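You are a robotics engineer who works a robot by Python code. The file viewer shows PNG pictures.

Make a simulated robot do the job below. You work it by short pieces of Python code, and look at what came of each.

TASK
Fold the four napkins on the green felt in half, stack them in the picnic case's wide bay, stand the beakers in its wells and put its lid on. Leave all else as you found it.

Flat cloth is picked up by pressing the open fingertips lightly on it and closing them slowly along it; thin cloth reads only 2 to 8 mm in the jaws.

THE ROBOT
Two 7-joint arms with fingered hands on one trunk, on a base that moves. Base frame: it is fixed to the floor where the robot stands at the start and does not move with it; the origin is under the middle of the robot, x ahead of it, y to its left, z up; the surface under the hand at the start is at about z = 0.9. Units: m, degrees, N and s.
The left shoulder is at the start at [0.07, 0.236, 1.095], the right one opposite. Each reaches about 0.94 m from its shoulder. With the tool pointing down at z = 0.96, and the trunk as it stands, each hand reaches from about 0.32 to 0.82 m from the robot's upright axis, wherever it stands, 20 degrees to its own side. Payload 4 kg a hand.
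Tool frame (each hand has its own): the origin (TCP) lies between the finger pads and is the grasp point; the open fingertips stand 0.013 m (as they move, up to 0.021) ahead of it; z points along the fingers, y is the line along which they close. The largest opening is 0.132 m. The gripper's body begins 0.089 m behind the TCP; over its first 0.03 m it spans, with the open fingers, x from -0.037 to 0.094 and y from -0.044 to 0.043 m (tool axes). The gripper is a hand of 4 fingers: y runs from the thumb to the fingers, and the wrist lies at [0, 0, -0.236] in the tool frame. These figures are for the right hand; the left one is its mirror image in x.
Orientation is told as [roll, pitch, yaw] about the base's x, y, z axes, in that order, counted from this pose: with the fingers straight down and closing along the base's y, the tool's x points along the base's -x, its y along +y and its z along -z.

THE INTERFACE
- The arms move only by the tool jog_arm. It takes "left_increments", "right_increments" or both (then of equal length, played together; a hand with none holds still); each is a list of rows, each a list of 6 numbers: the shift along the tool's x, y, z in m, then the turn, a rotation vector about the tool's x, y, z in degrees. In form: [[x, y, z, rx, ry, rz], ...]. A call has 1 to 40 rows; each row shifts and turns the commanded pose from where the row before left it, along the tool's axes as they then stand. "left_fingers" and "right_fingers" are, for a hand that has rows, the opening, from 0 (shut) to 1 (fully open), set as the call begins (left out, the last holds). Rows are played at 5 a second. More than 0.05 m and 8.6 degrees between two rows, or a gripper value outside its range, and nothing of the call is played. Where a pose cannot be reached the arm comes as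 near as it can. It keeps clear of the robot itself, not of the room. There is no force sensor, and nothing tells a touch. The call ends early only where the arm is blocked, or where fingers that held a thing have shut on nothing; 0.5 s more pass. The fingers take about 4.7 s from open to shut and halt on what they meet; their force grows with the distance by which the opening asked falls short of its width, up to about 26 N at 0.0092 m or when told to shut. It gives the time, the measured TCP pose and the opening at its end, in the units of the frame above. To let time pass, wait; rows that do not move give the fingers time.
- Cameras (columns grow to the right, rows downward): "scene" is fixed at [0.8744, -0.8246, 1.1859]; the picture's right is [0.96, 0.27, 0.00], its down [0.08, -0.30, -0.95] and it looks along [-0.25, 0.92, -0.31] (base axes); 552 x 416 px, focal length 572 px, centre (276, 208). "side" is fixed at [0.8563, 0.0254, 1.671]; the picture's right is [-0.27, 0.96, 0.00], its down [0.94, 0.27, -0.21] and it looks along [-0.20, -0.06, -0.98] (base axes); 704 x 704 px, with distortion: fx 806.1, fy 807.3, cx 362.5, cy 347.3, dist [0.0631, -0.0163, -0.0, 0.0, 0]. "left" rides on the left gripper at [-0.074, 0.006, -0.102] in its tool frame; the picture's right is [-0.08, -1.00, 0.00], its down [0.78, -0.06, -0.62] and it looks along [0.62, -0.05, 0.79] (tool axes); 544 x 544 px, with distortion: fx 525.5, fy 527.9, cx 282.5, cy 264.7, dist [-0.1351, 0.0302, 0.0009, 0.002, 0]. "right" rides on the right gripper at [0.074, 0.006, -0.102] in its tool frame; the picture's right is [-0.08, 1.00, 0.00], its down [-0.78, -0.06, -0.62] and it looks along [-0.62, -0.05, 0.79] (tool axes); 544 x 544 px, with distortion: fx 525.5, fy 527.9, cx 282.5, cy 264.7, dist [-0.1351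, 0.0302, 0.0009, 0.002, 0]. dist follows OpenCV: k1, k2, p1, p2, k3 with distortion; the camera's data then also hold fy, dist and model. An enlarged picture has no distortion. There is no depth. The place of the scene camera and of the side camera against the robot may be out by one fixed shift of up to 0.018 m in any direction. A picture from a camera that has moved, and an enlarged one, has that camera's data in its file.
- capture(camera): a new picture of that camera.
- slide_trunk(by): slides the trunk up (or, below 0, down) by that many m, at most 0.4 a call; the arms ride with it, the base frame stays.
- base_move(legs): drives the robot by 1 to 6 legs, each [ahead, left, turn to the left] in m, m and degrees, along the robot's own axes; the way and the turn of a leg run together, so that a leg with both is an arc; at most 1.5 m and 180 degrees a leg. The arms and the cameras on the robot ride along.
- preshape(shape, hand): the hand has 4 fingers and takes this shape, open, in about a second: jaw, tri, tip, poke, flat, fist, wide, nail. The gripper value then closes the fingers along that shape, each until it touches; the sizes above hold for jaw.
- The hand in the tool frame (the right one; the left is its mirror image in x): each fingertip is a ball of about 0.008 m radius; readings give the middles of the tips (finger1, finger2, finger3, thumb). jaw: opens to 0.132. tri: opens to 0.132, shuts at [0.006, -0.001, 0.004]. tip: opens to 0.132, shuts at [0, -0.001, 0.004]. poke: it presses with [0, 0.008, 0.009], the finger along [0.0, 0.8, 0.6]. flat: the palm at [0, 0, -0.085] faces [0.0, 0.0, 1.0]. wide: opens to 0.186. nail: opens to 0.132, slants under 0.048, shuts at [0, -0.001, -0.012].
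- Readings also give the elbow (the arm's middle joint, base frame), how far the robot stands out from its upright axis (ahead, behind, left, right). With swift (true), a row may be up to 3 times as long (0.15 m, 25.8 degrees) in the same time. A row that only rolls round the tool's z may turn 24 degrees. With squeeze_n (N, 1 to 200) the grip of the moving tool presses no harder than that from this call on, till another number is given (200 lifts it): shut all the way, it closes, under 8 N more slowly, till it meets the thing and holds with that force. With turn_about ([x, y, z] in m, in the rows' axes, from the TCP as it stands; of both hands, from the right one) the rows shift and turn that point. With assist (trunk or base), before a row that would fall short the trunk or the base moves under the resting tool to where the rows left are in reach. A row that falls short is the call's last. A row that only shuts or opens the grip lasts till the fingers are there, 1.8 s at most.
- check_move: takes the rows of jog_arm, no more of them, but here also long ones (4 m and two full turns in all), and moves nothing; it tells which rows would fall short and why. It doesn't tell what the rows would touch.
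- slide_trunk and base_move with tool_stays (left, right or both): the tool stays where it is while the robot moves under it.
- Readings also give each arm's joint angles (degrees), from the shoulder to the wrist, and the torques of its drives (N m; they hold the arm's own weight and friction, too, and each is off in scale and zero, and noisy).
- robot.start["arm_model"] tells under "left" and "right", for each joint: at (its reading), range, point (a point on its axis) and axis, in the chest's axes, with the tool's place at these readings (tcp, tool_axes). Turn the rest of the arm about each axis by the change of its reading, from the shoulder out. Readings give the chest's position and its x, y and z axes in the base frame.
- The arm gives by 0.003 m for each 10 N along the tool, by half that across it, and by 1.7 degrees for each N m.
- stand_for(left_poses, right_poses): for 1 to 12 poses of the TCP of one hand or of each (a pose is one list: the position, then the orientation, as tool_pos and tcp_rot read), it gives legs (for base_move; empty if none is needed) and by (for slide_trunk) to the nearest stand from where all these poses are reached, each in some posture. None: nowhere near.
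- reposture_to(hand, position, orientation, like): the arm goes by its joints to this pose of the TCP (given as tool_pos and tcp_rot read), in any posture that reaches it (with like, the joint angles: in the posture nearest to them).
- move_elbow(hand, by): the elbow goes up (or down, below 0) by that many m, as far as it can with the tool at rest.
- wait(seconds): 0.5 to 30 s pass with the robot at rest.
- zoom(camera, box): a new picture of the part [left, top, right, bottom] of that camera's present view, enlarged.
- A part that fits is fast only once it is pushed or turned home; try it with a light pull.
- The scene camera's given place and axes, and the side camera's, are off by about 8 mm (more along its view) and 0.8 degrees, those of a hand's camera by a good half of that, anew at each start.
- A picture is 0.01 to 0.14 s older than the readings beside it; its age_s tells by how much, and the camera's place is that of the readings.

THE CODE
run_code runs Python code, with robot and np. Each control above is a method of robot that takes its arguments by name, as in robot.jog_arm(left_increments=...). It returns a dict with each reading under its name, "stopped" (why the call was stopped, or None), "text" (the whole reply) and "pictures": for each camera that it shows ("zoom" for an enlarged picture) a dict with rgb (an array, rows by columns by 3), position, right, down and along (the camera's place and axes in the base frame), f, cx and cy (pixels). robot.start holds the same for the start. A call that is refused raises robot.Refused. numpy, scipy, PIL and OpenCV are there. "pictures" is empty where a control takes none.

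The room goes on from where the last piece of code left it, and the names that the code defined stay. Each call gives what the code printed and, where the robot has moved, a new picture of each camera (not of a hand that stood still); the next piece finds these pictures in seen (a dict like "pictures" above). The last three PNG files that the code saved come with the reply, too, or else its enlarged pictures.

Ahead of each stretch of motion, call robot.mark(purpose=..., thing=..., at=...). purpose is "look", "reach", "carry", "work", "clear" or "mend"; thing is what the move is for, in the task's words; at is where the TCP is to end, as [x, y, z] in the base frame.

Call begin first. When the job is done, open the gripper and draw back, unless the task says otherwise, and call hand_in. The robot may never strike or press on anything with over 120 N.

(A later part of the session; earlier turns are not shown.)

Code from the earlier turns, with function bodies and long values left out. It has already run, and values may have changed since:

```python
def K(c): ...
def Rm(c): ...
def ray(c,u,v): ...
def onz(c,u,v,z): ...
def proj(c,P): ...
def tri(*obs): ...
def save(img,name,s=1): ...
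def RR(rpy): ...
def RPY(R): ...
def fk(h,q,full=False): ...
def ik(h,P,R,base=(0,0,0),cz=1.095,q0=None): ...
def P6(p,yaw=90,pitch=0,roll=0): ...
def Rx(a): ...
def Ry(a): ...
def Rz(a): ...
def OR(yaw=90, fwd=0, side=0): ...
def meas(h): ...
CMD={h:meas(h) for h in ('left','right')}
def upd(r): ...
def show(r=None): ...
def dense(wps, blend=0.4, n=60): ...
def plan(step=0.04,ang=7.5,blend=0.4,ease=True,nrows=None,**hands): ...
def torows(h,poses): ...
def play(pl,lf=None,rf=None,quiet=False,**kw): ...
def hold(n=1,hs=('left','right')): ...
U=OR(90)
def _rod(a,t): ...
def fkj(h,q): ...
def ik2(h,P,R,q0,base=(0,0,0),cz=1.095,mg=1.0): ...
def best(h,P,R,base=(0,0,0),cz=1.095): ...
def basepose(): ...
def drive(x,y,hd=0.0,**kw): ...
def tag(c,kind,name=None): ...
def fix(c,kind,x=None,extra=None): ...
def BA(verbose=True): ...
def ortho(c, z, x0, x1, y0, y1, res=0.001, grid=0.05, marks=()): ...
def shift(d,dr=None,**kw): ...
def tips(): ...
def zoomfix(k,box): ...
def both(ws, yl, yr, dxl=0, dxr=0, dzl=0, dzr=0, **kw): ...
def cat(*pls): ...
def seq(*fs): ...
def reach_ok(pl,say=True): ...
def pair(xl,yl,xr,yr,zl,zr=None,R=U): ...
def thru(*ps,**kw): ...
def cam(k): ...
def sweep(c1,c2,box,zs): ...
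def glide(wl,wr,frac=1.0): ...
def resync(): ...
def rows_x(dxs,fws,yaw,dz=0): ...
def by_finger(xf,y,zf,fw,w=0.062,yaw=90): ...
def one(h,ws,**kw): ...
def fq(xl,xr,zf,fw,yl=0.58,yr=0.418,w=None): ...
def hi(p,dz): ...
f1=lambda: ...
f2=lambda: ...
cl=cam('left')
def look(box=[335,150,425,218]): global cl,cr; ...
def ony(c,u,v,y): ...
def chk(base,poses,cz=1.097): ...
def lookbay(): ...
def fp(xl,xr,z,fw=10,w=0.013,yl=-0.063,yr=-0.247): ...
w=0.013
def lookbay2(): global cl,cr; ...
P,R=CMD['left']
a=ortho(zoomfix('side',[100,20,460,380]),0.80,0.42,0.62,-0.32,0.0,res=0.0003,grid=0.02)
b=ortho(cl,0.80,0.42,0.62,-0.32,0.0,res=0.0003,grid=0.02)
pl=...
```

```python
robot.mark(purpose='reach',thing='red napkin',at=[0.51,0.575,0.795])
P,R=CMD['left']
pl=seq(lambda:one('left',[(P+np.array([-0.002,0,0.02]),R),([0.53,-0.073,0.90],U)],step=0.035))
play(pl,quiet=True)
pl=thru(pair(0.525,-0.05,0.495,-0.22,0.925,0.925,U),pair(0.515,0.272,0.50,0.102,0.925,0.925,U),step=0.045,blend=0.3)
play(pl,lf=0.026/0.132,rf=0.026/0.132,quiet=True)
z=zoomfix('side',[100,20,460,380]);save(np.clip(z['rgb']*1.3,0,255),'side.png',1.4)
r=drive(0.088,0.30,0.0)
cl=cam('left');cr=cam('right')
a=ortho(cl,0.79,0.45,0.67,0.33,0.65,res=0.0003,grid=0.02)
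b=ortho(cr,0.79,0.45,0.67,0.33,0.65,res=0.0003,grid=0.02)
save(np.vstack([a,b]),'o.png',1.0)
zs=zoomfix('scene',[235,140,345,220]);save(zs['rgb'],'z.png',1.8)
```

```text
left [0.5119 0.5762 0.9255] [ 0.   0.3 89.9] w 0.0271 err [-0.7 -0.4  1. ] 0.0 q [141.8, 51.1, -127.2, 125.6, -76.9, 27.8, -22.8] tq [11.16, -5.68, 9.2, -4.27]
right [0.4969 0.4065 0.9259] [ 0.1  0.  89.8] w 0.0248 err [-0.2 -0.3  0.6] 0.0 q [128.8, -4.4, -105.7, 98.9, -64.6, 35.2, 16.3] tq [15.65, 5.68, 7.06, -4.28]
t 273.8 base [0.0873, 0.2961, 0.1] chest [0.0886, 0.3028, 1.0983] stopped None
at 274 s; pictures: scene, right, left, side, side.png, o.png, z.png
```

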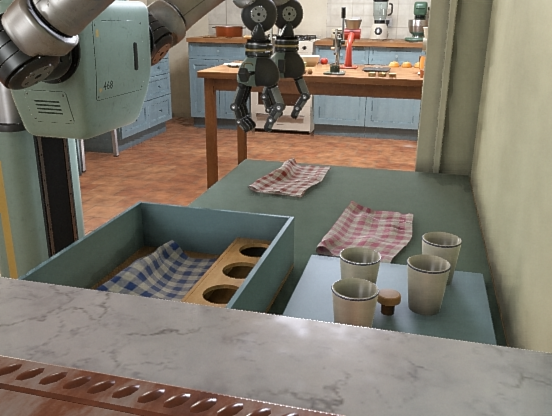

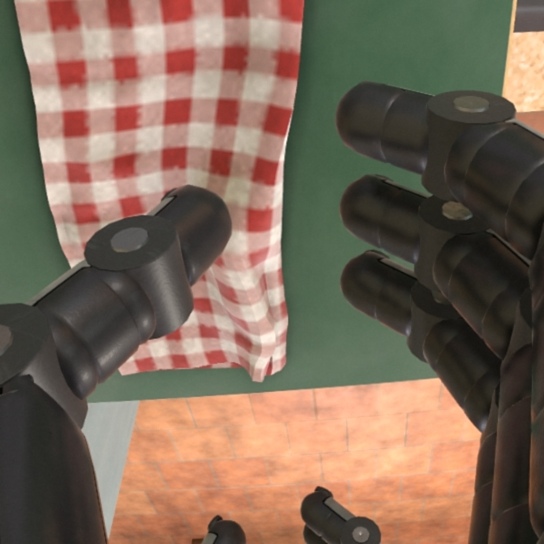

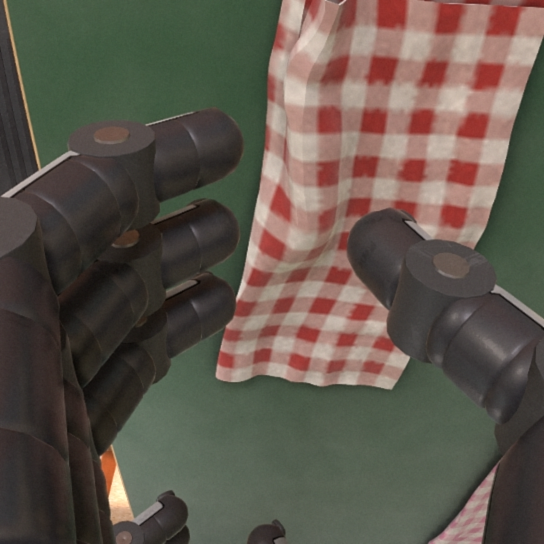

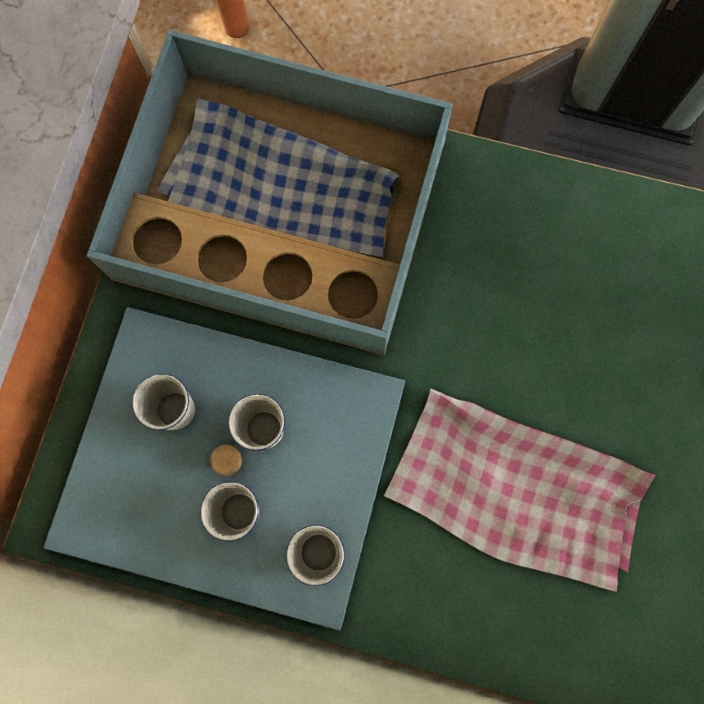

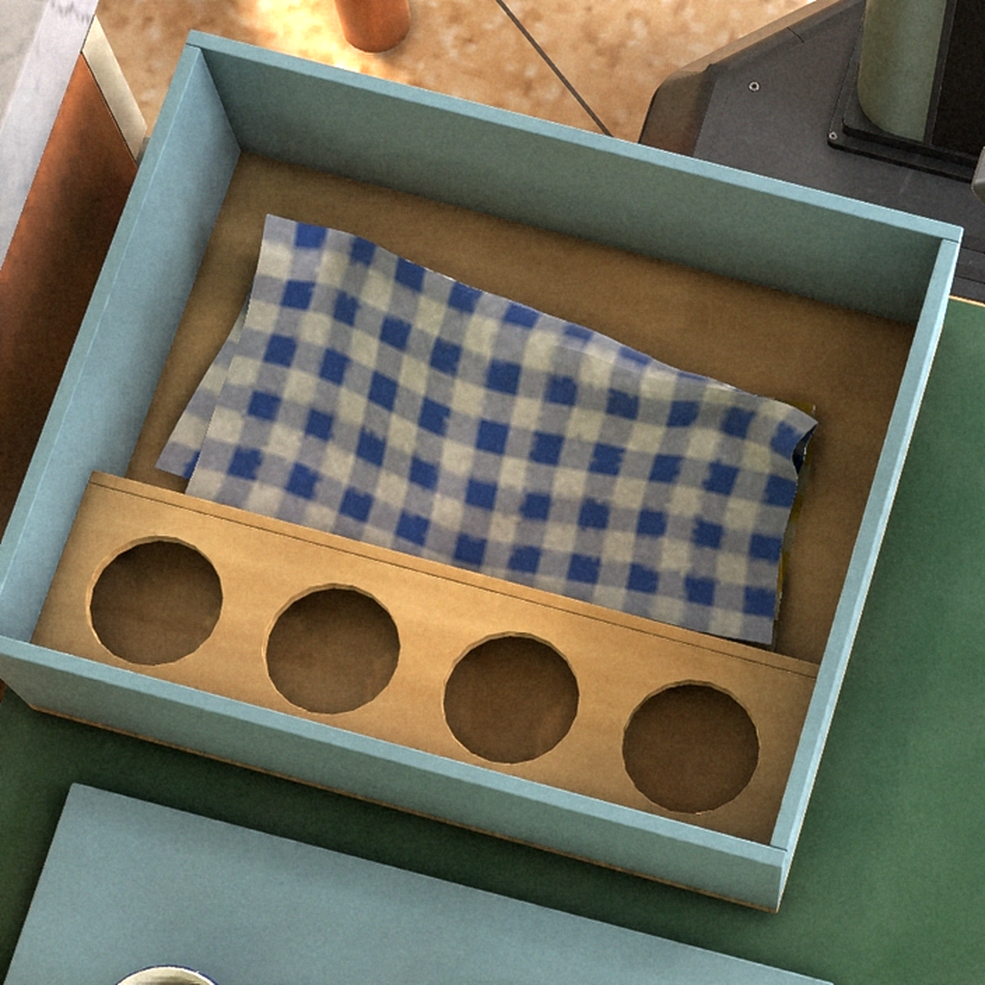

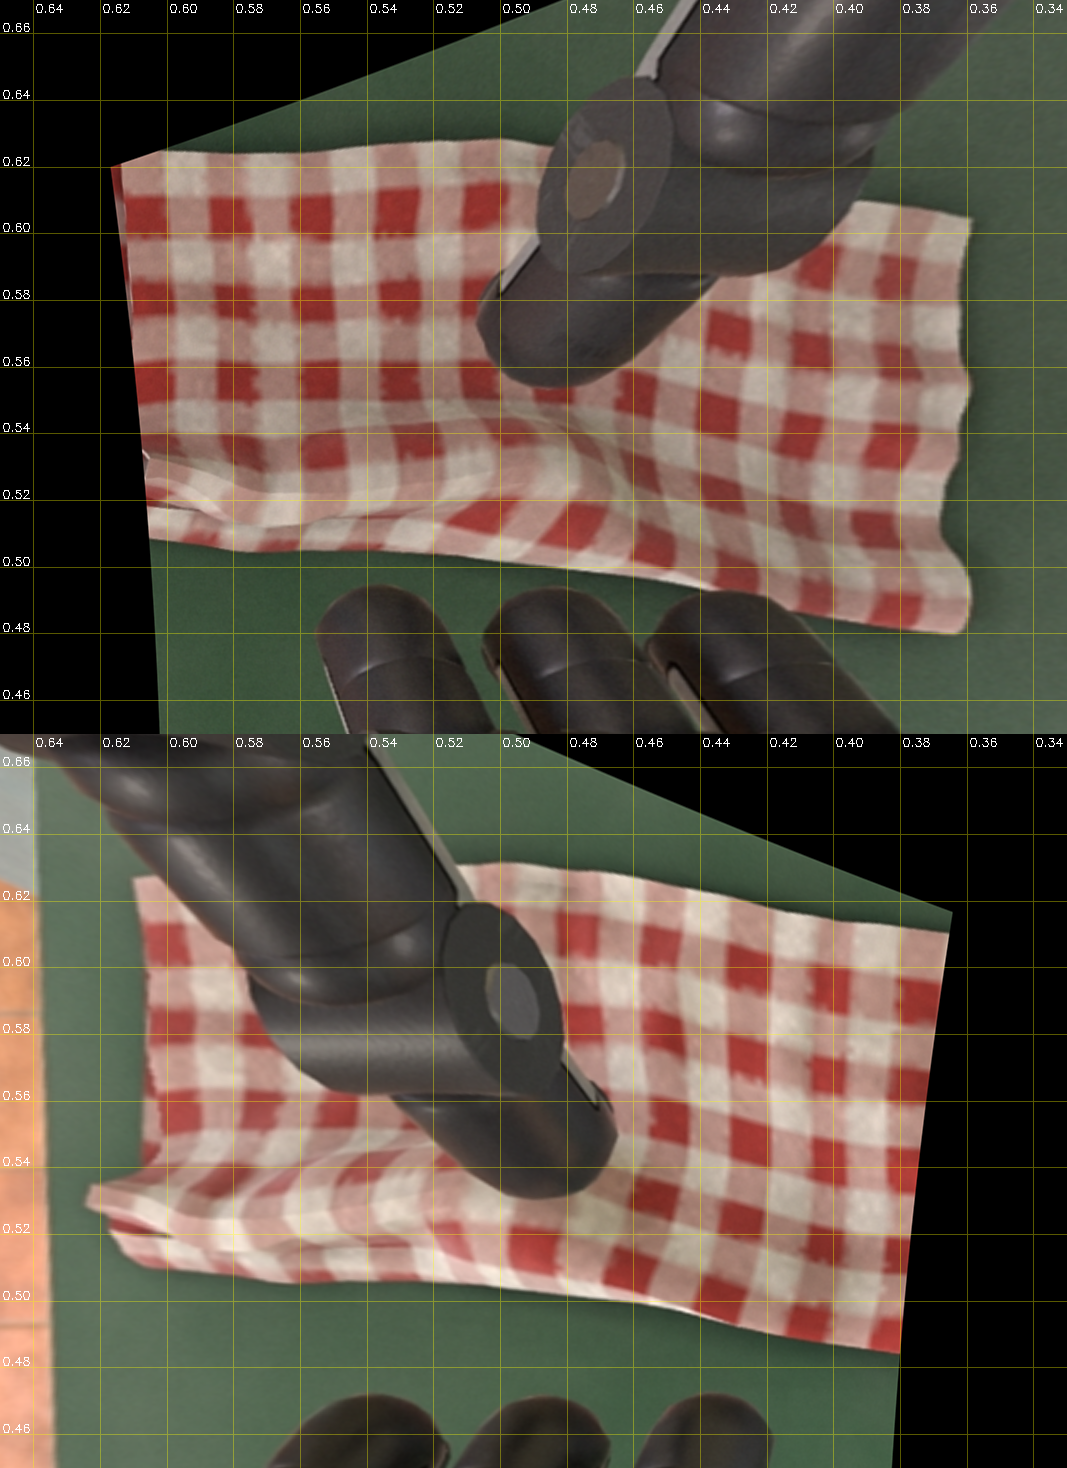

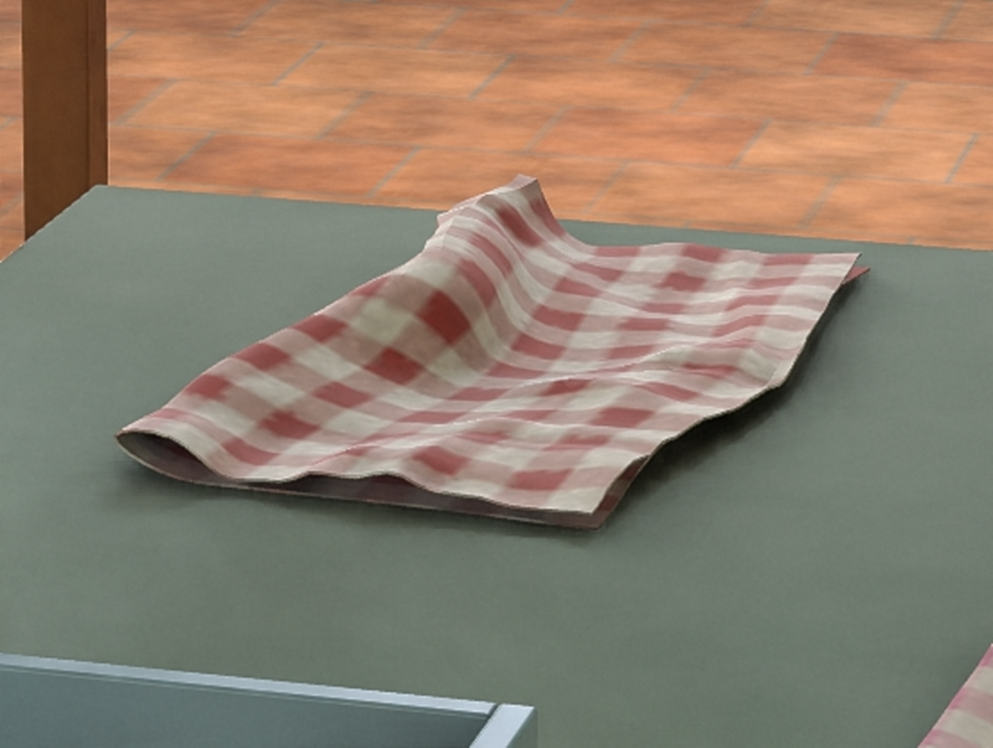

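```python
pl=thru(pair(0.5095,0.573,0.489,0.403,0.835,0.83,U),step=0.035)
play(pl,lf=0.025/0.132,rf=0.022/0.132)
look([235,140,345,220])
a=ortho(cl,0.792,0.46,0.58,0.50,0.64,res=0.0002,grid=0.01)
b=ortho(cr,0.792,0.46,0.58,0.34,0.48,res=0.0002,grid=0.01)
save(np.hstack([a,b]),'o.png',1.2)
```

```text
left [0.5087 0.5728 0.8361] [ 0.1  0.3 89.9] w 0.0257 err [-0.8 -0.2  1.1] 0.3 q [131.1, 51.4, -131.3, 128.0, -69.1, 14.7, -19.9] tq [13.03, -3.86, 9.37, -3.12]
right [0.4892 0.4031 0.83  ] [ 0.1  0.  89.8] w 0.0221 err [0.2 0.1 0. ] 0.2 q [119.0, -6.3, -110.6, 102.4, -60.5, 23.1, 19.8] tq [17.05, 4.68, 7.84, -2.78]
t 275.0 base [0.0873, 0.2961, 0.1] chest [0.0891, 0.3031, 1.0985] stopped None
at 275 s; pictures: scene, right, left, side, hands.png, z.png, o.png
```

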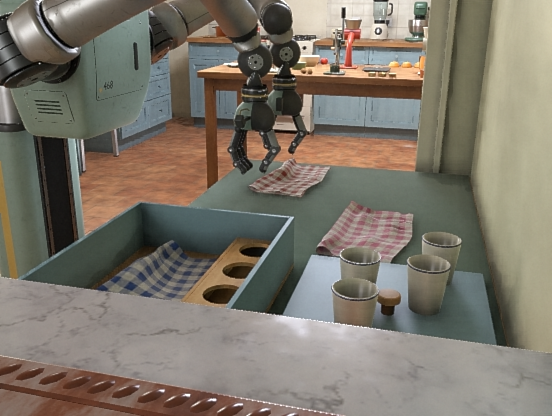

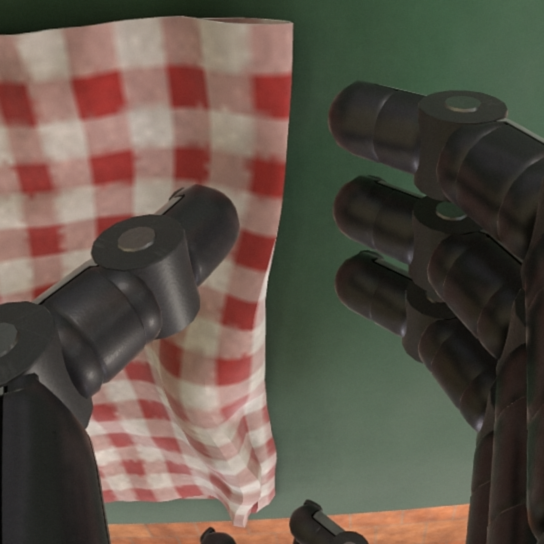

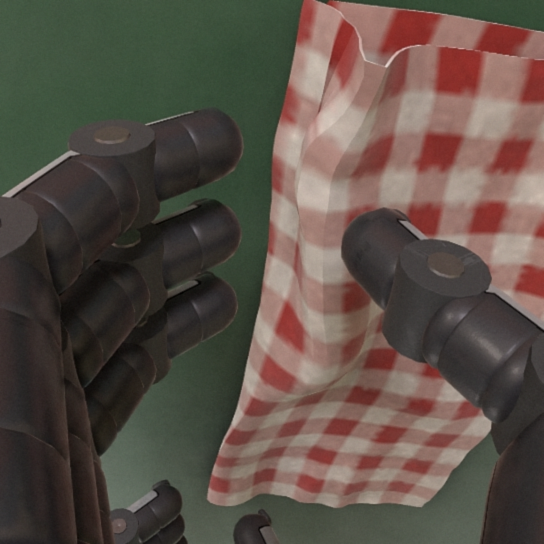

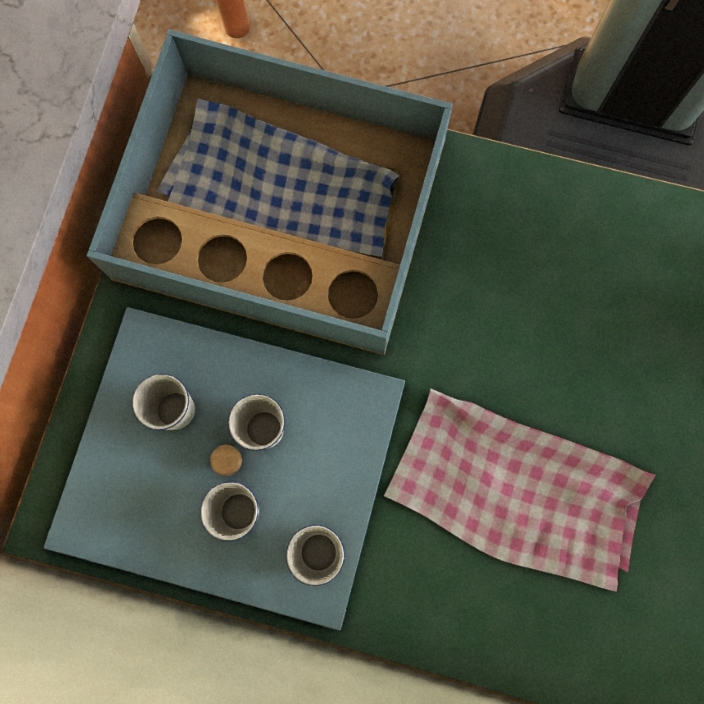

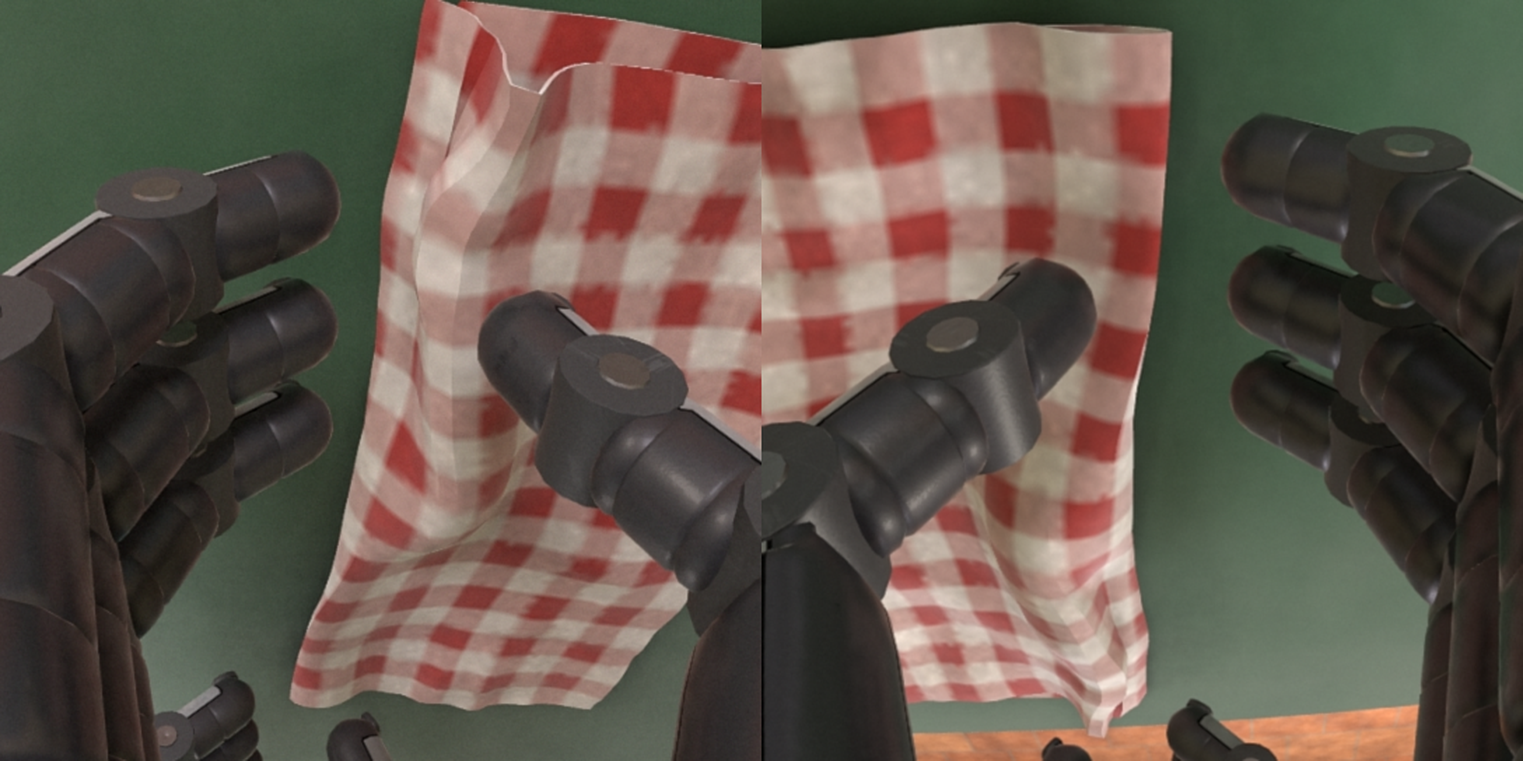

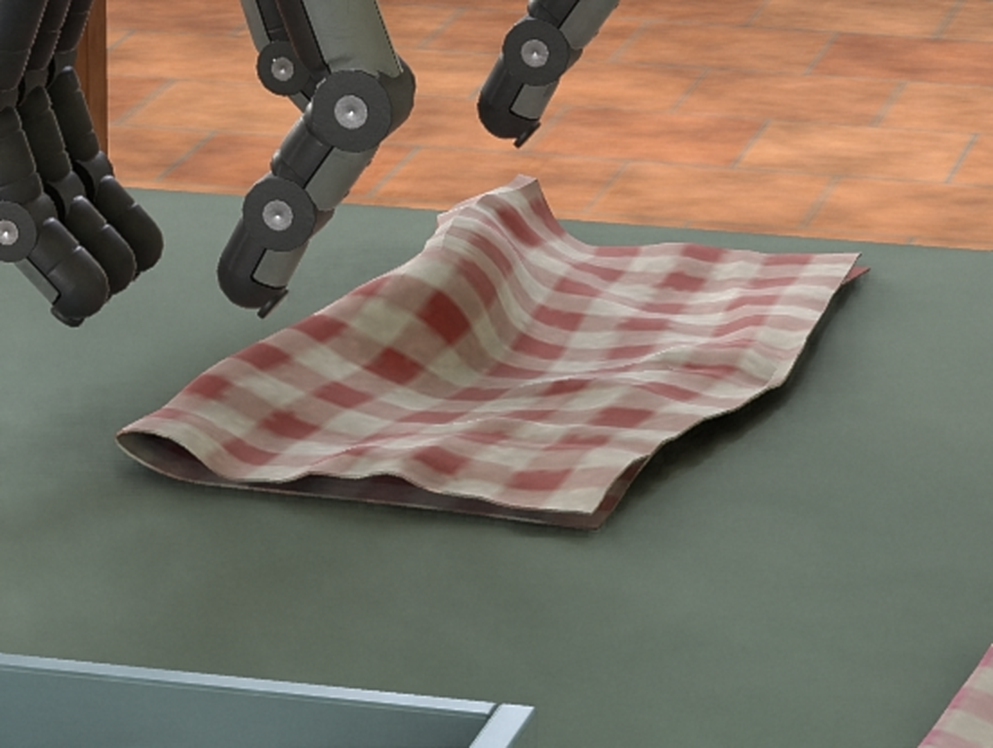

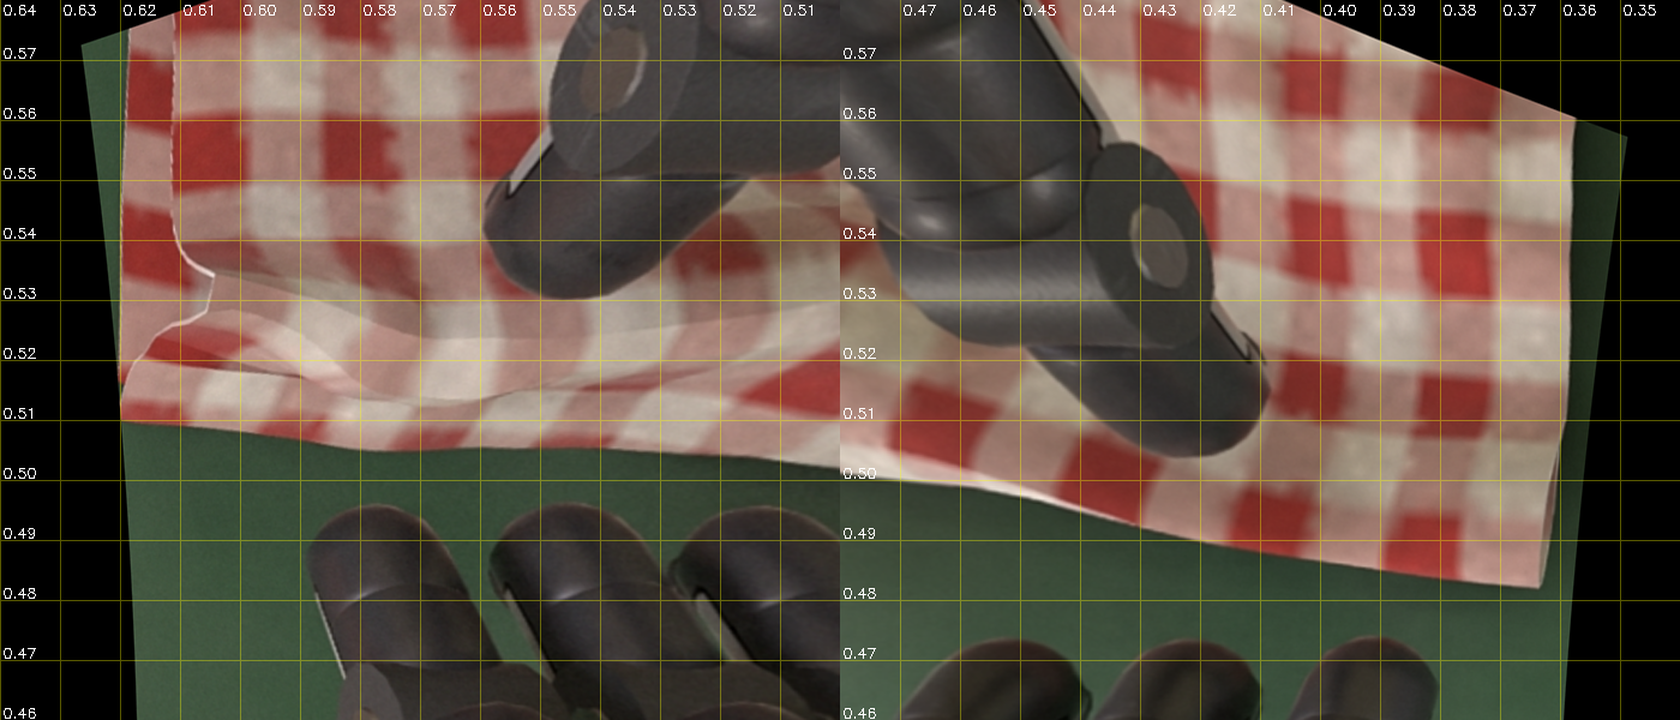

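```python
pl=thru(pair(0.5025,0.573,0.489,0.403,0.812,0.81,U),pair(0.5025,0.573,0.489,0.403,0.7935,0.7935,U),nrows=5)
play(pl)
pl=shift([0.006,0,0],[0.001,0,0],nrows=3,ease=False)
play(pl,lf=0.013/0.132,rf=0.013/0.132,squeeze_n=10)
tips()
look([245,150,335,215])
```

```text
left [0.5019 0.5727 0.7954] [ 0.   0.3 89.9] w 0.0261 err [-0.6 -0.3  1.9] 0.3 q [123.3, 52.8, -129.6, 128.4, -68.4, 7.8, -20.0] tq [11.51, -4.25, 9.01, -2.03]
right [0.4894 0.4032 0.7956] [-0.1  0.  89.7] w 0.0221 err [0.4 0.2 2.1] 0.3 q [115.4, -7.6, -113.3, 101.7, -59.0, 19.2, 19.8] tq [15.85, 2.28, 7.13, -2.44]
t 276.5 base [0.0873, 0.2961, 0.1] chest [0.0883, 0.3028, 1.0984] stopped None
left [0.5077 0.5729 0.7953] [ 0.  -0.1 89.9] w 0.0142 err [-0.8 -0.1  1.8] 0.1 q [122.9, 51.9, -129.5, 127.1, -68.5, 8.1, -20.2] tq [12.69, -3.47, 8.81, -1.86]
right [0.4901 0.403  0.7953] [-0.2  0.  89.7] w 0.0168 err [0.1 0.  1.8] 0.4 q [115.4, -7.6, -113.3, 101.7, -58.9, 19.1, 19.8] tq [14.78, 2.4, 6.68, -2.11]
t 277.6 base [0.0874, 0.2961, 0.1] chest [0.0885, 0.3028, 1.0982] stopped None
left [[0.0132, 0.0056], [0.0141, 0.0052], [0.0148, 0.0053], [-0.0144, 0.0019]]
right [[0.014, 0.0046], [0.0147, 0.0045], [0.0152, 0.0054], [-0.017, 0.0026]]
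at 278 s; pictures: scene, right, left, side, hands.png, z.png
```

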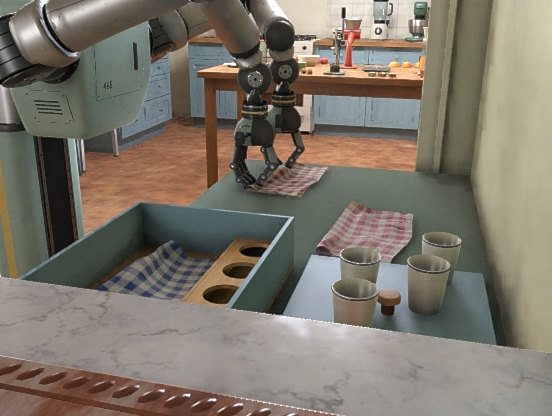

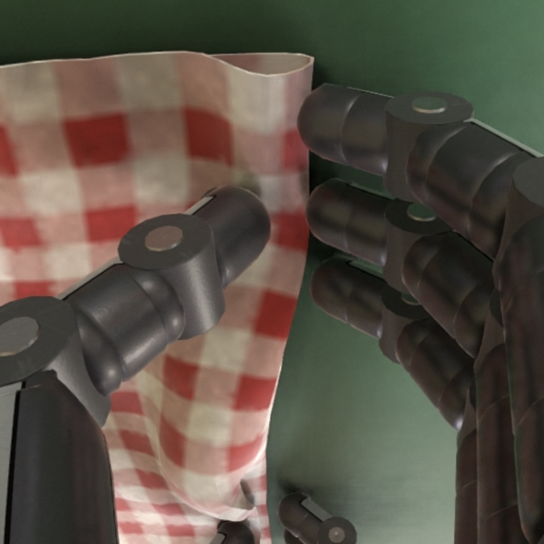

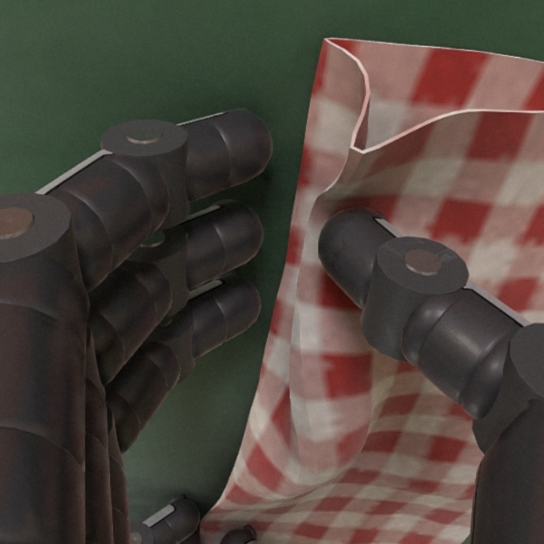

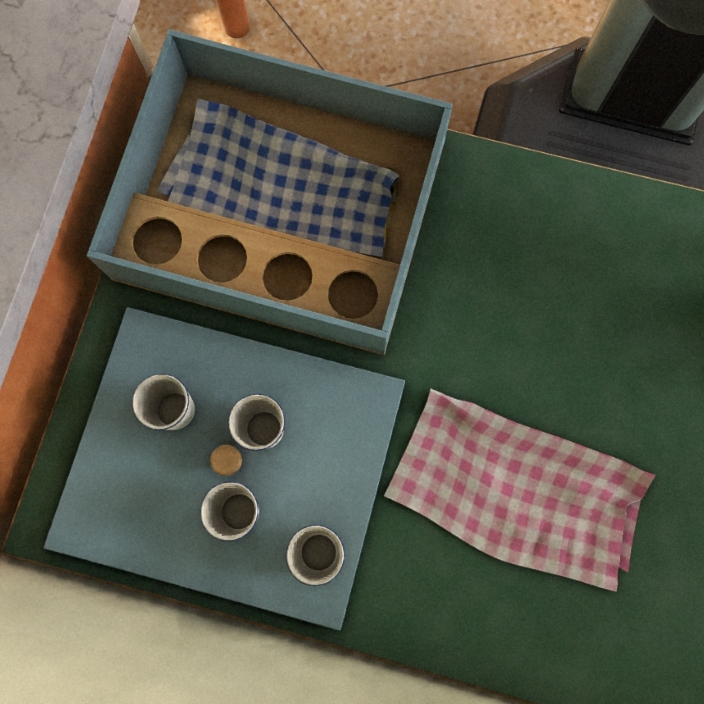

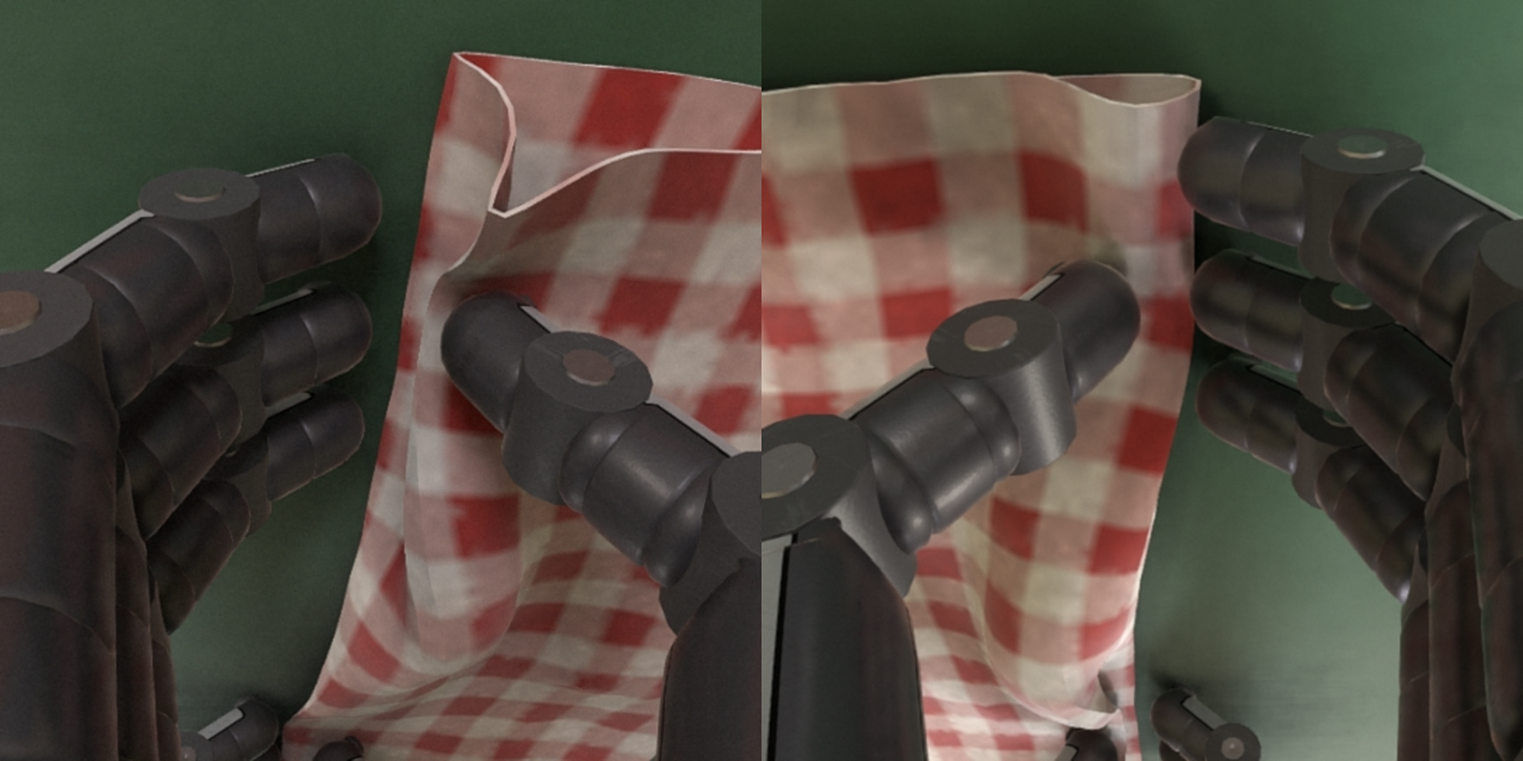

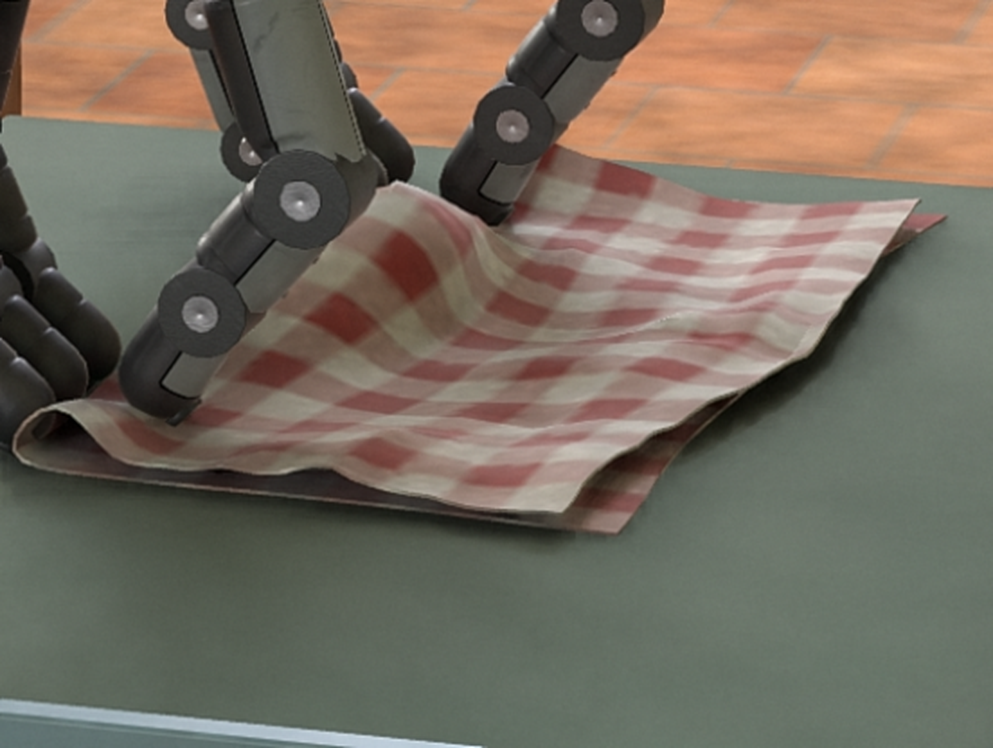

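```python
P,_=CMD['left']
pl=one('left',[(P+np.array([0.008,0,0.0003]),OR(90,2))],nrows=3,ease=False)
play(pl)
tips()
look([245,150,335,215])
```

```text
left [0.5149 0.5726 0.7963] [-1.7  0.2 89.8] w 0.0116 err [-1.6 -0.4  2.5] 0.4 q [122.9, 52.2, -129.3, 127.0, -68.0, 6.7, -20.7] tq [11.99, -4.16, 9.18, -2.95]
right [0.4888 0.4032 0.7957] [ 0.   0.  89.8] w 0.0135 err [-1.2  0.2  2.2] 0.2 q [115.3, -7.6, -113.3, 101.7, -58.9, 19.3, 19.7] tq [16.11, 3.28, 5.78, -2.27]
t 279.2 base [0.0873, 0.2961, 0.1] chest [0.0876, 0.3029, 1.0983] stopped None
left [[0.0148, 0.0063], [0.0156, 0.0057], [0.0143, 0.0053], [-0.0162, 0.0033]]
right [[0.0143, 0.0046], [0.0142, 0.0049], [0.0152, 0.0054], [-0.0161, 0.003]]
at 279 s; pictures: scene, left, side, hands.png, z.png
```

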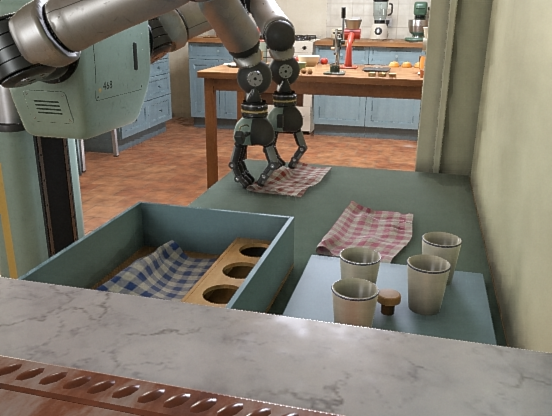

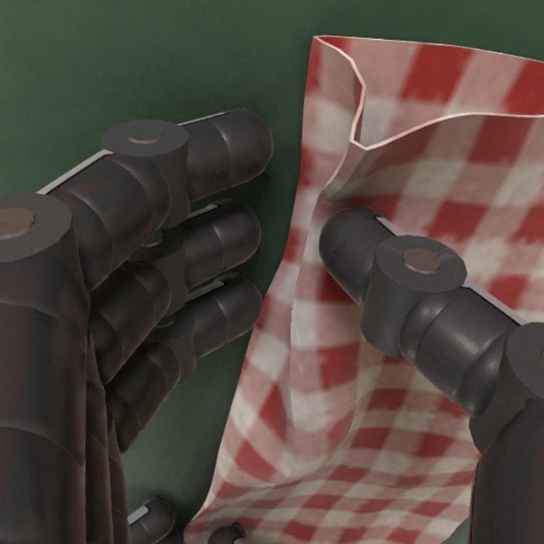

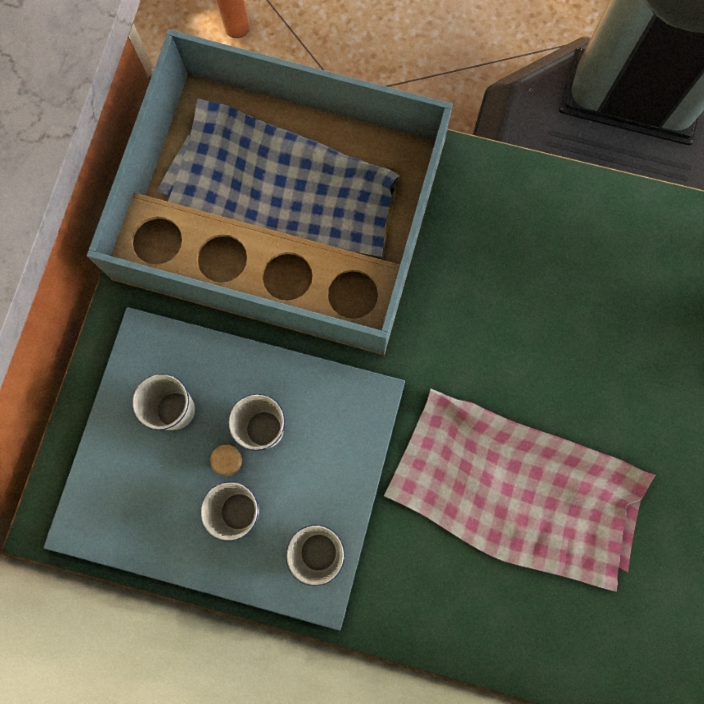

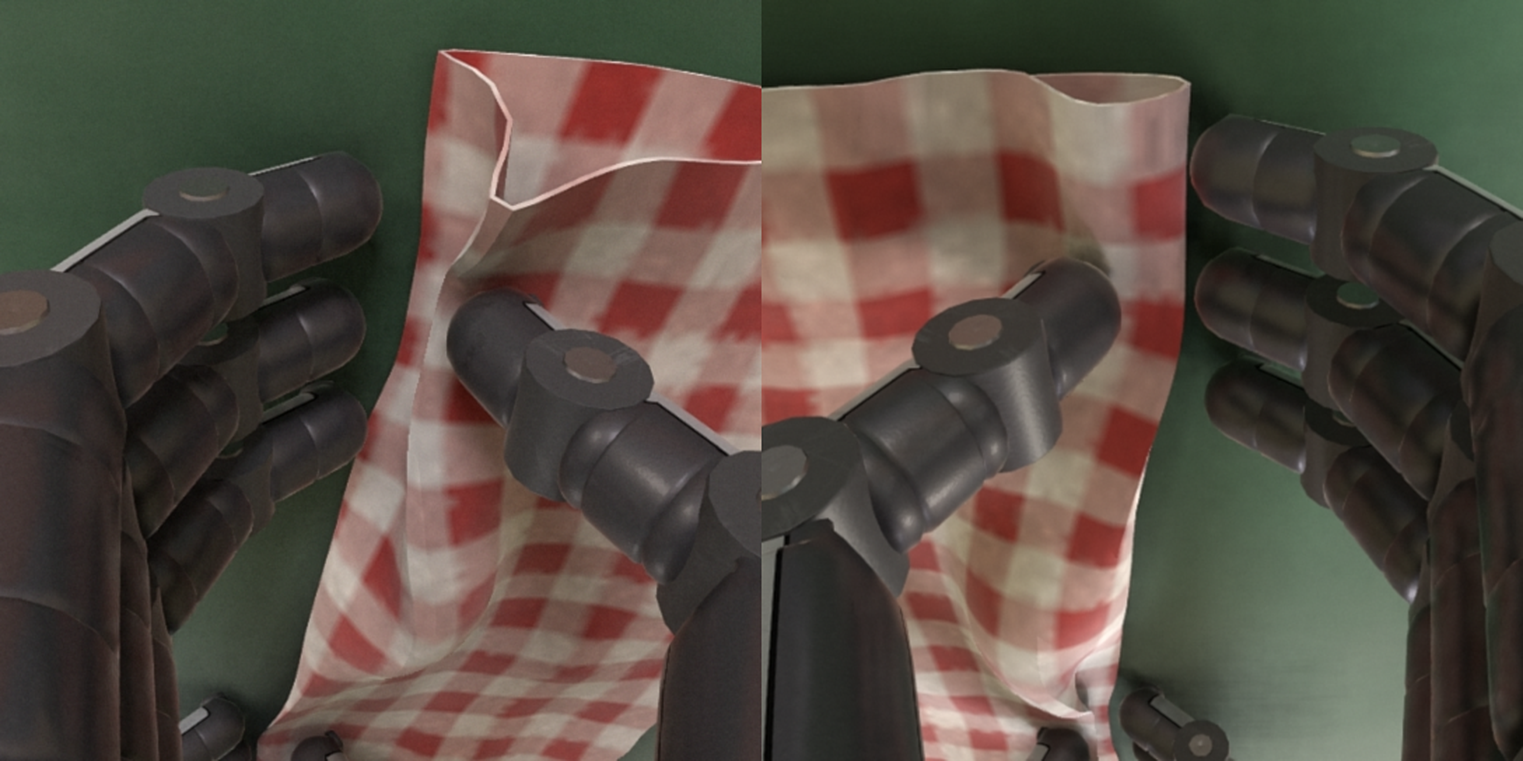

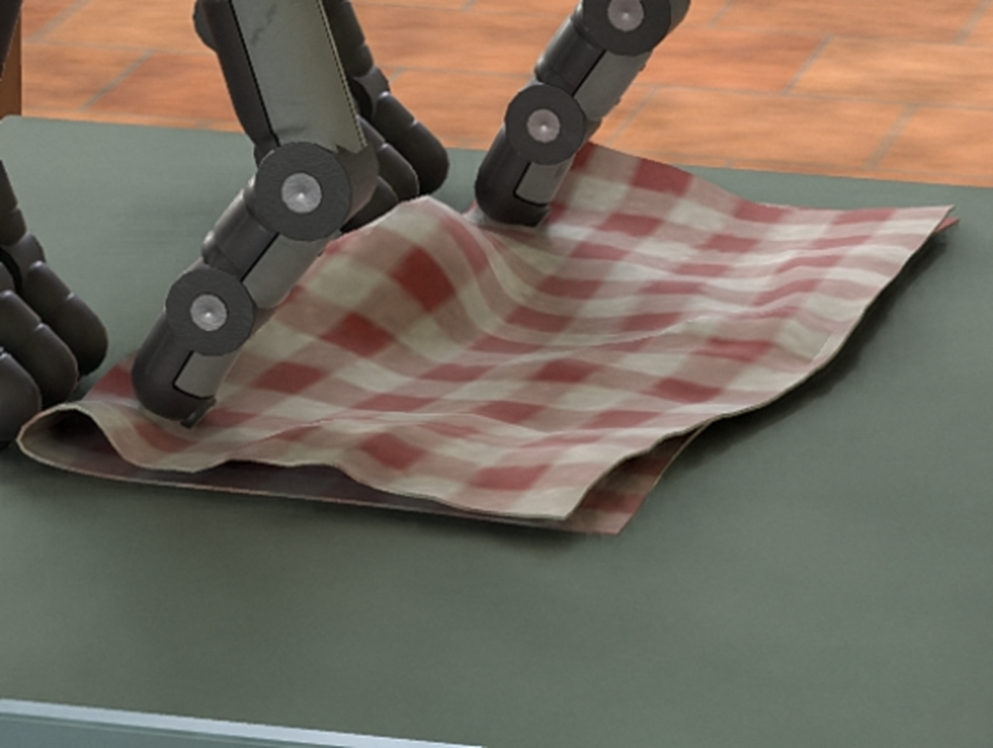

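```python
Pl,Rl=CMD['left'];Pr,_=CMD['right'];n=7
pl={'left':[(Pl+np.array([min(0.007,0.002*(i+1)),0,-0.0003]),Rl) for i in range(n)],
    'right':[(Pr+np.array([min(0.0055,0.0016*(i+1)),0,0]),U) for i in range(n)]}
try: play(pl,lf=0,rf=0,squeeze_n=7)
except RuntimeError as e: print(e); resync()
tips()
look([245,150,335,215])
a=zoomfix('left',[190,110,420,340]);b=zoomfix('right',[170,100,400,330])
save(np.hstack([a['rgb'],b['rgb']]),'zz.png',1.3)
```

```text
left [0.5214 0.5724 0.7974] [-2.   0.1 89.8] w 0.0 err [-2.1 -0.6  3.9] 0.2 q [122.6, 51.7, -129.0, 125.8, -67.9, 6.9, -21.3] tq [11.98, -3.68, 8.09, -3.03]
right [0.4941 0.4035 0.7963] [ 0.2 -0.1 89.8] w 0.0 err [-1.4  0.5  2.8] 0.3 q [115.2, -7.6, -113.7, 100.5, -58.8, 19.9, 18.6] tq [15.13, 3.58, 5.47, -2.92]
t 280.9 base [0.0873, 0.2961, 0.1] chest [0.0869, 0.3024, 1.0985] stopped None
left [[-0.0029, 0.0043], [0.0087, 0.0068], [0.0014, 0.0052], [-0.0035, 0.004]]
right [[0.0001, 0.0038], [0.0096, 0.0071], [0.0016, 0.0039], [-0.0065, 0.0021]]
at 281 s; pictures: scene, right, left, side, hands.png, z.png, zz.png
```

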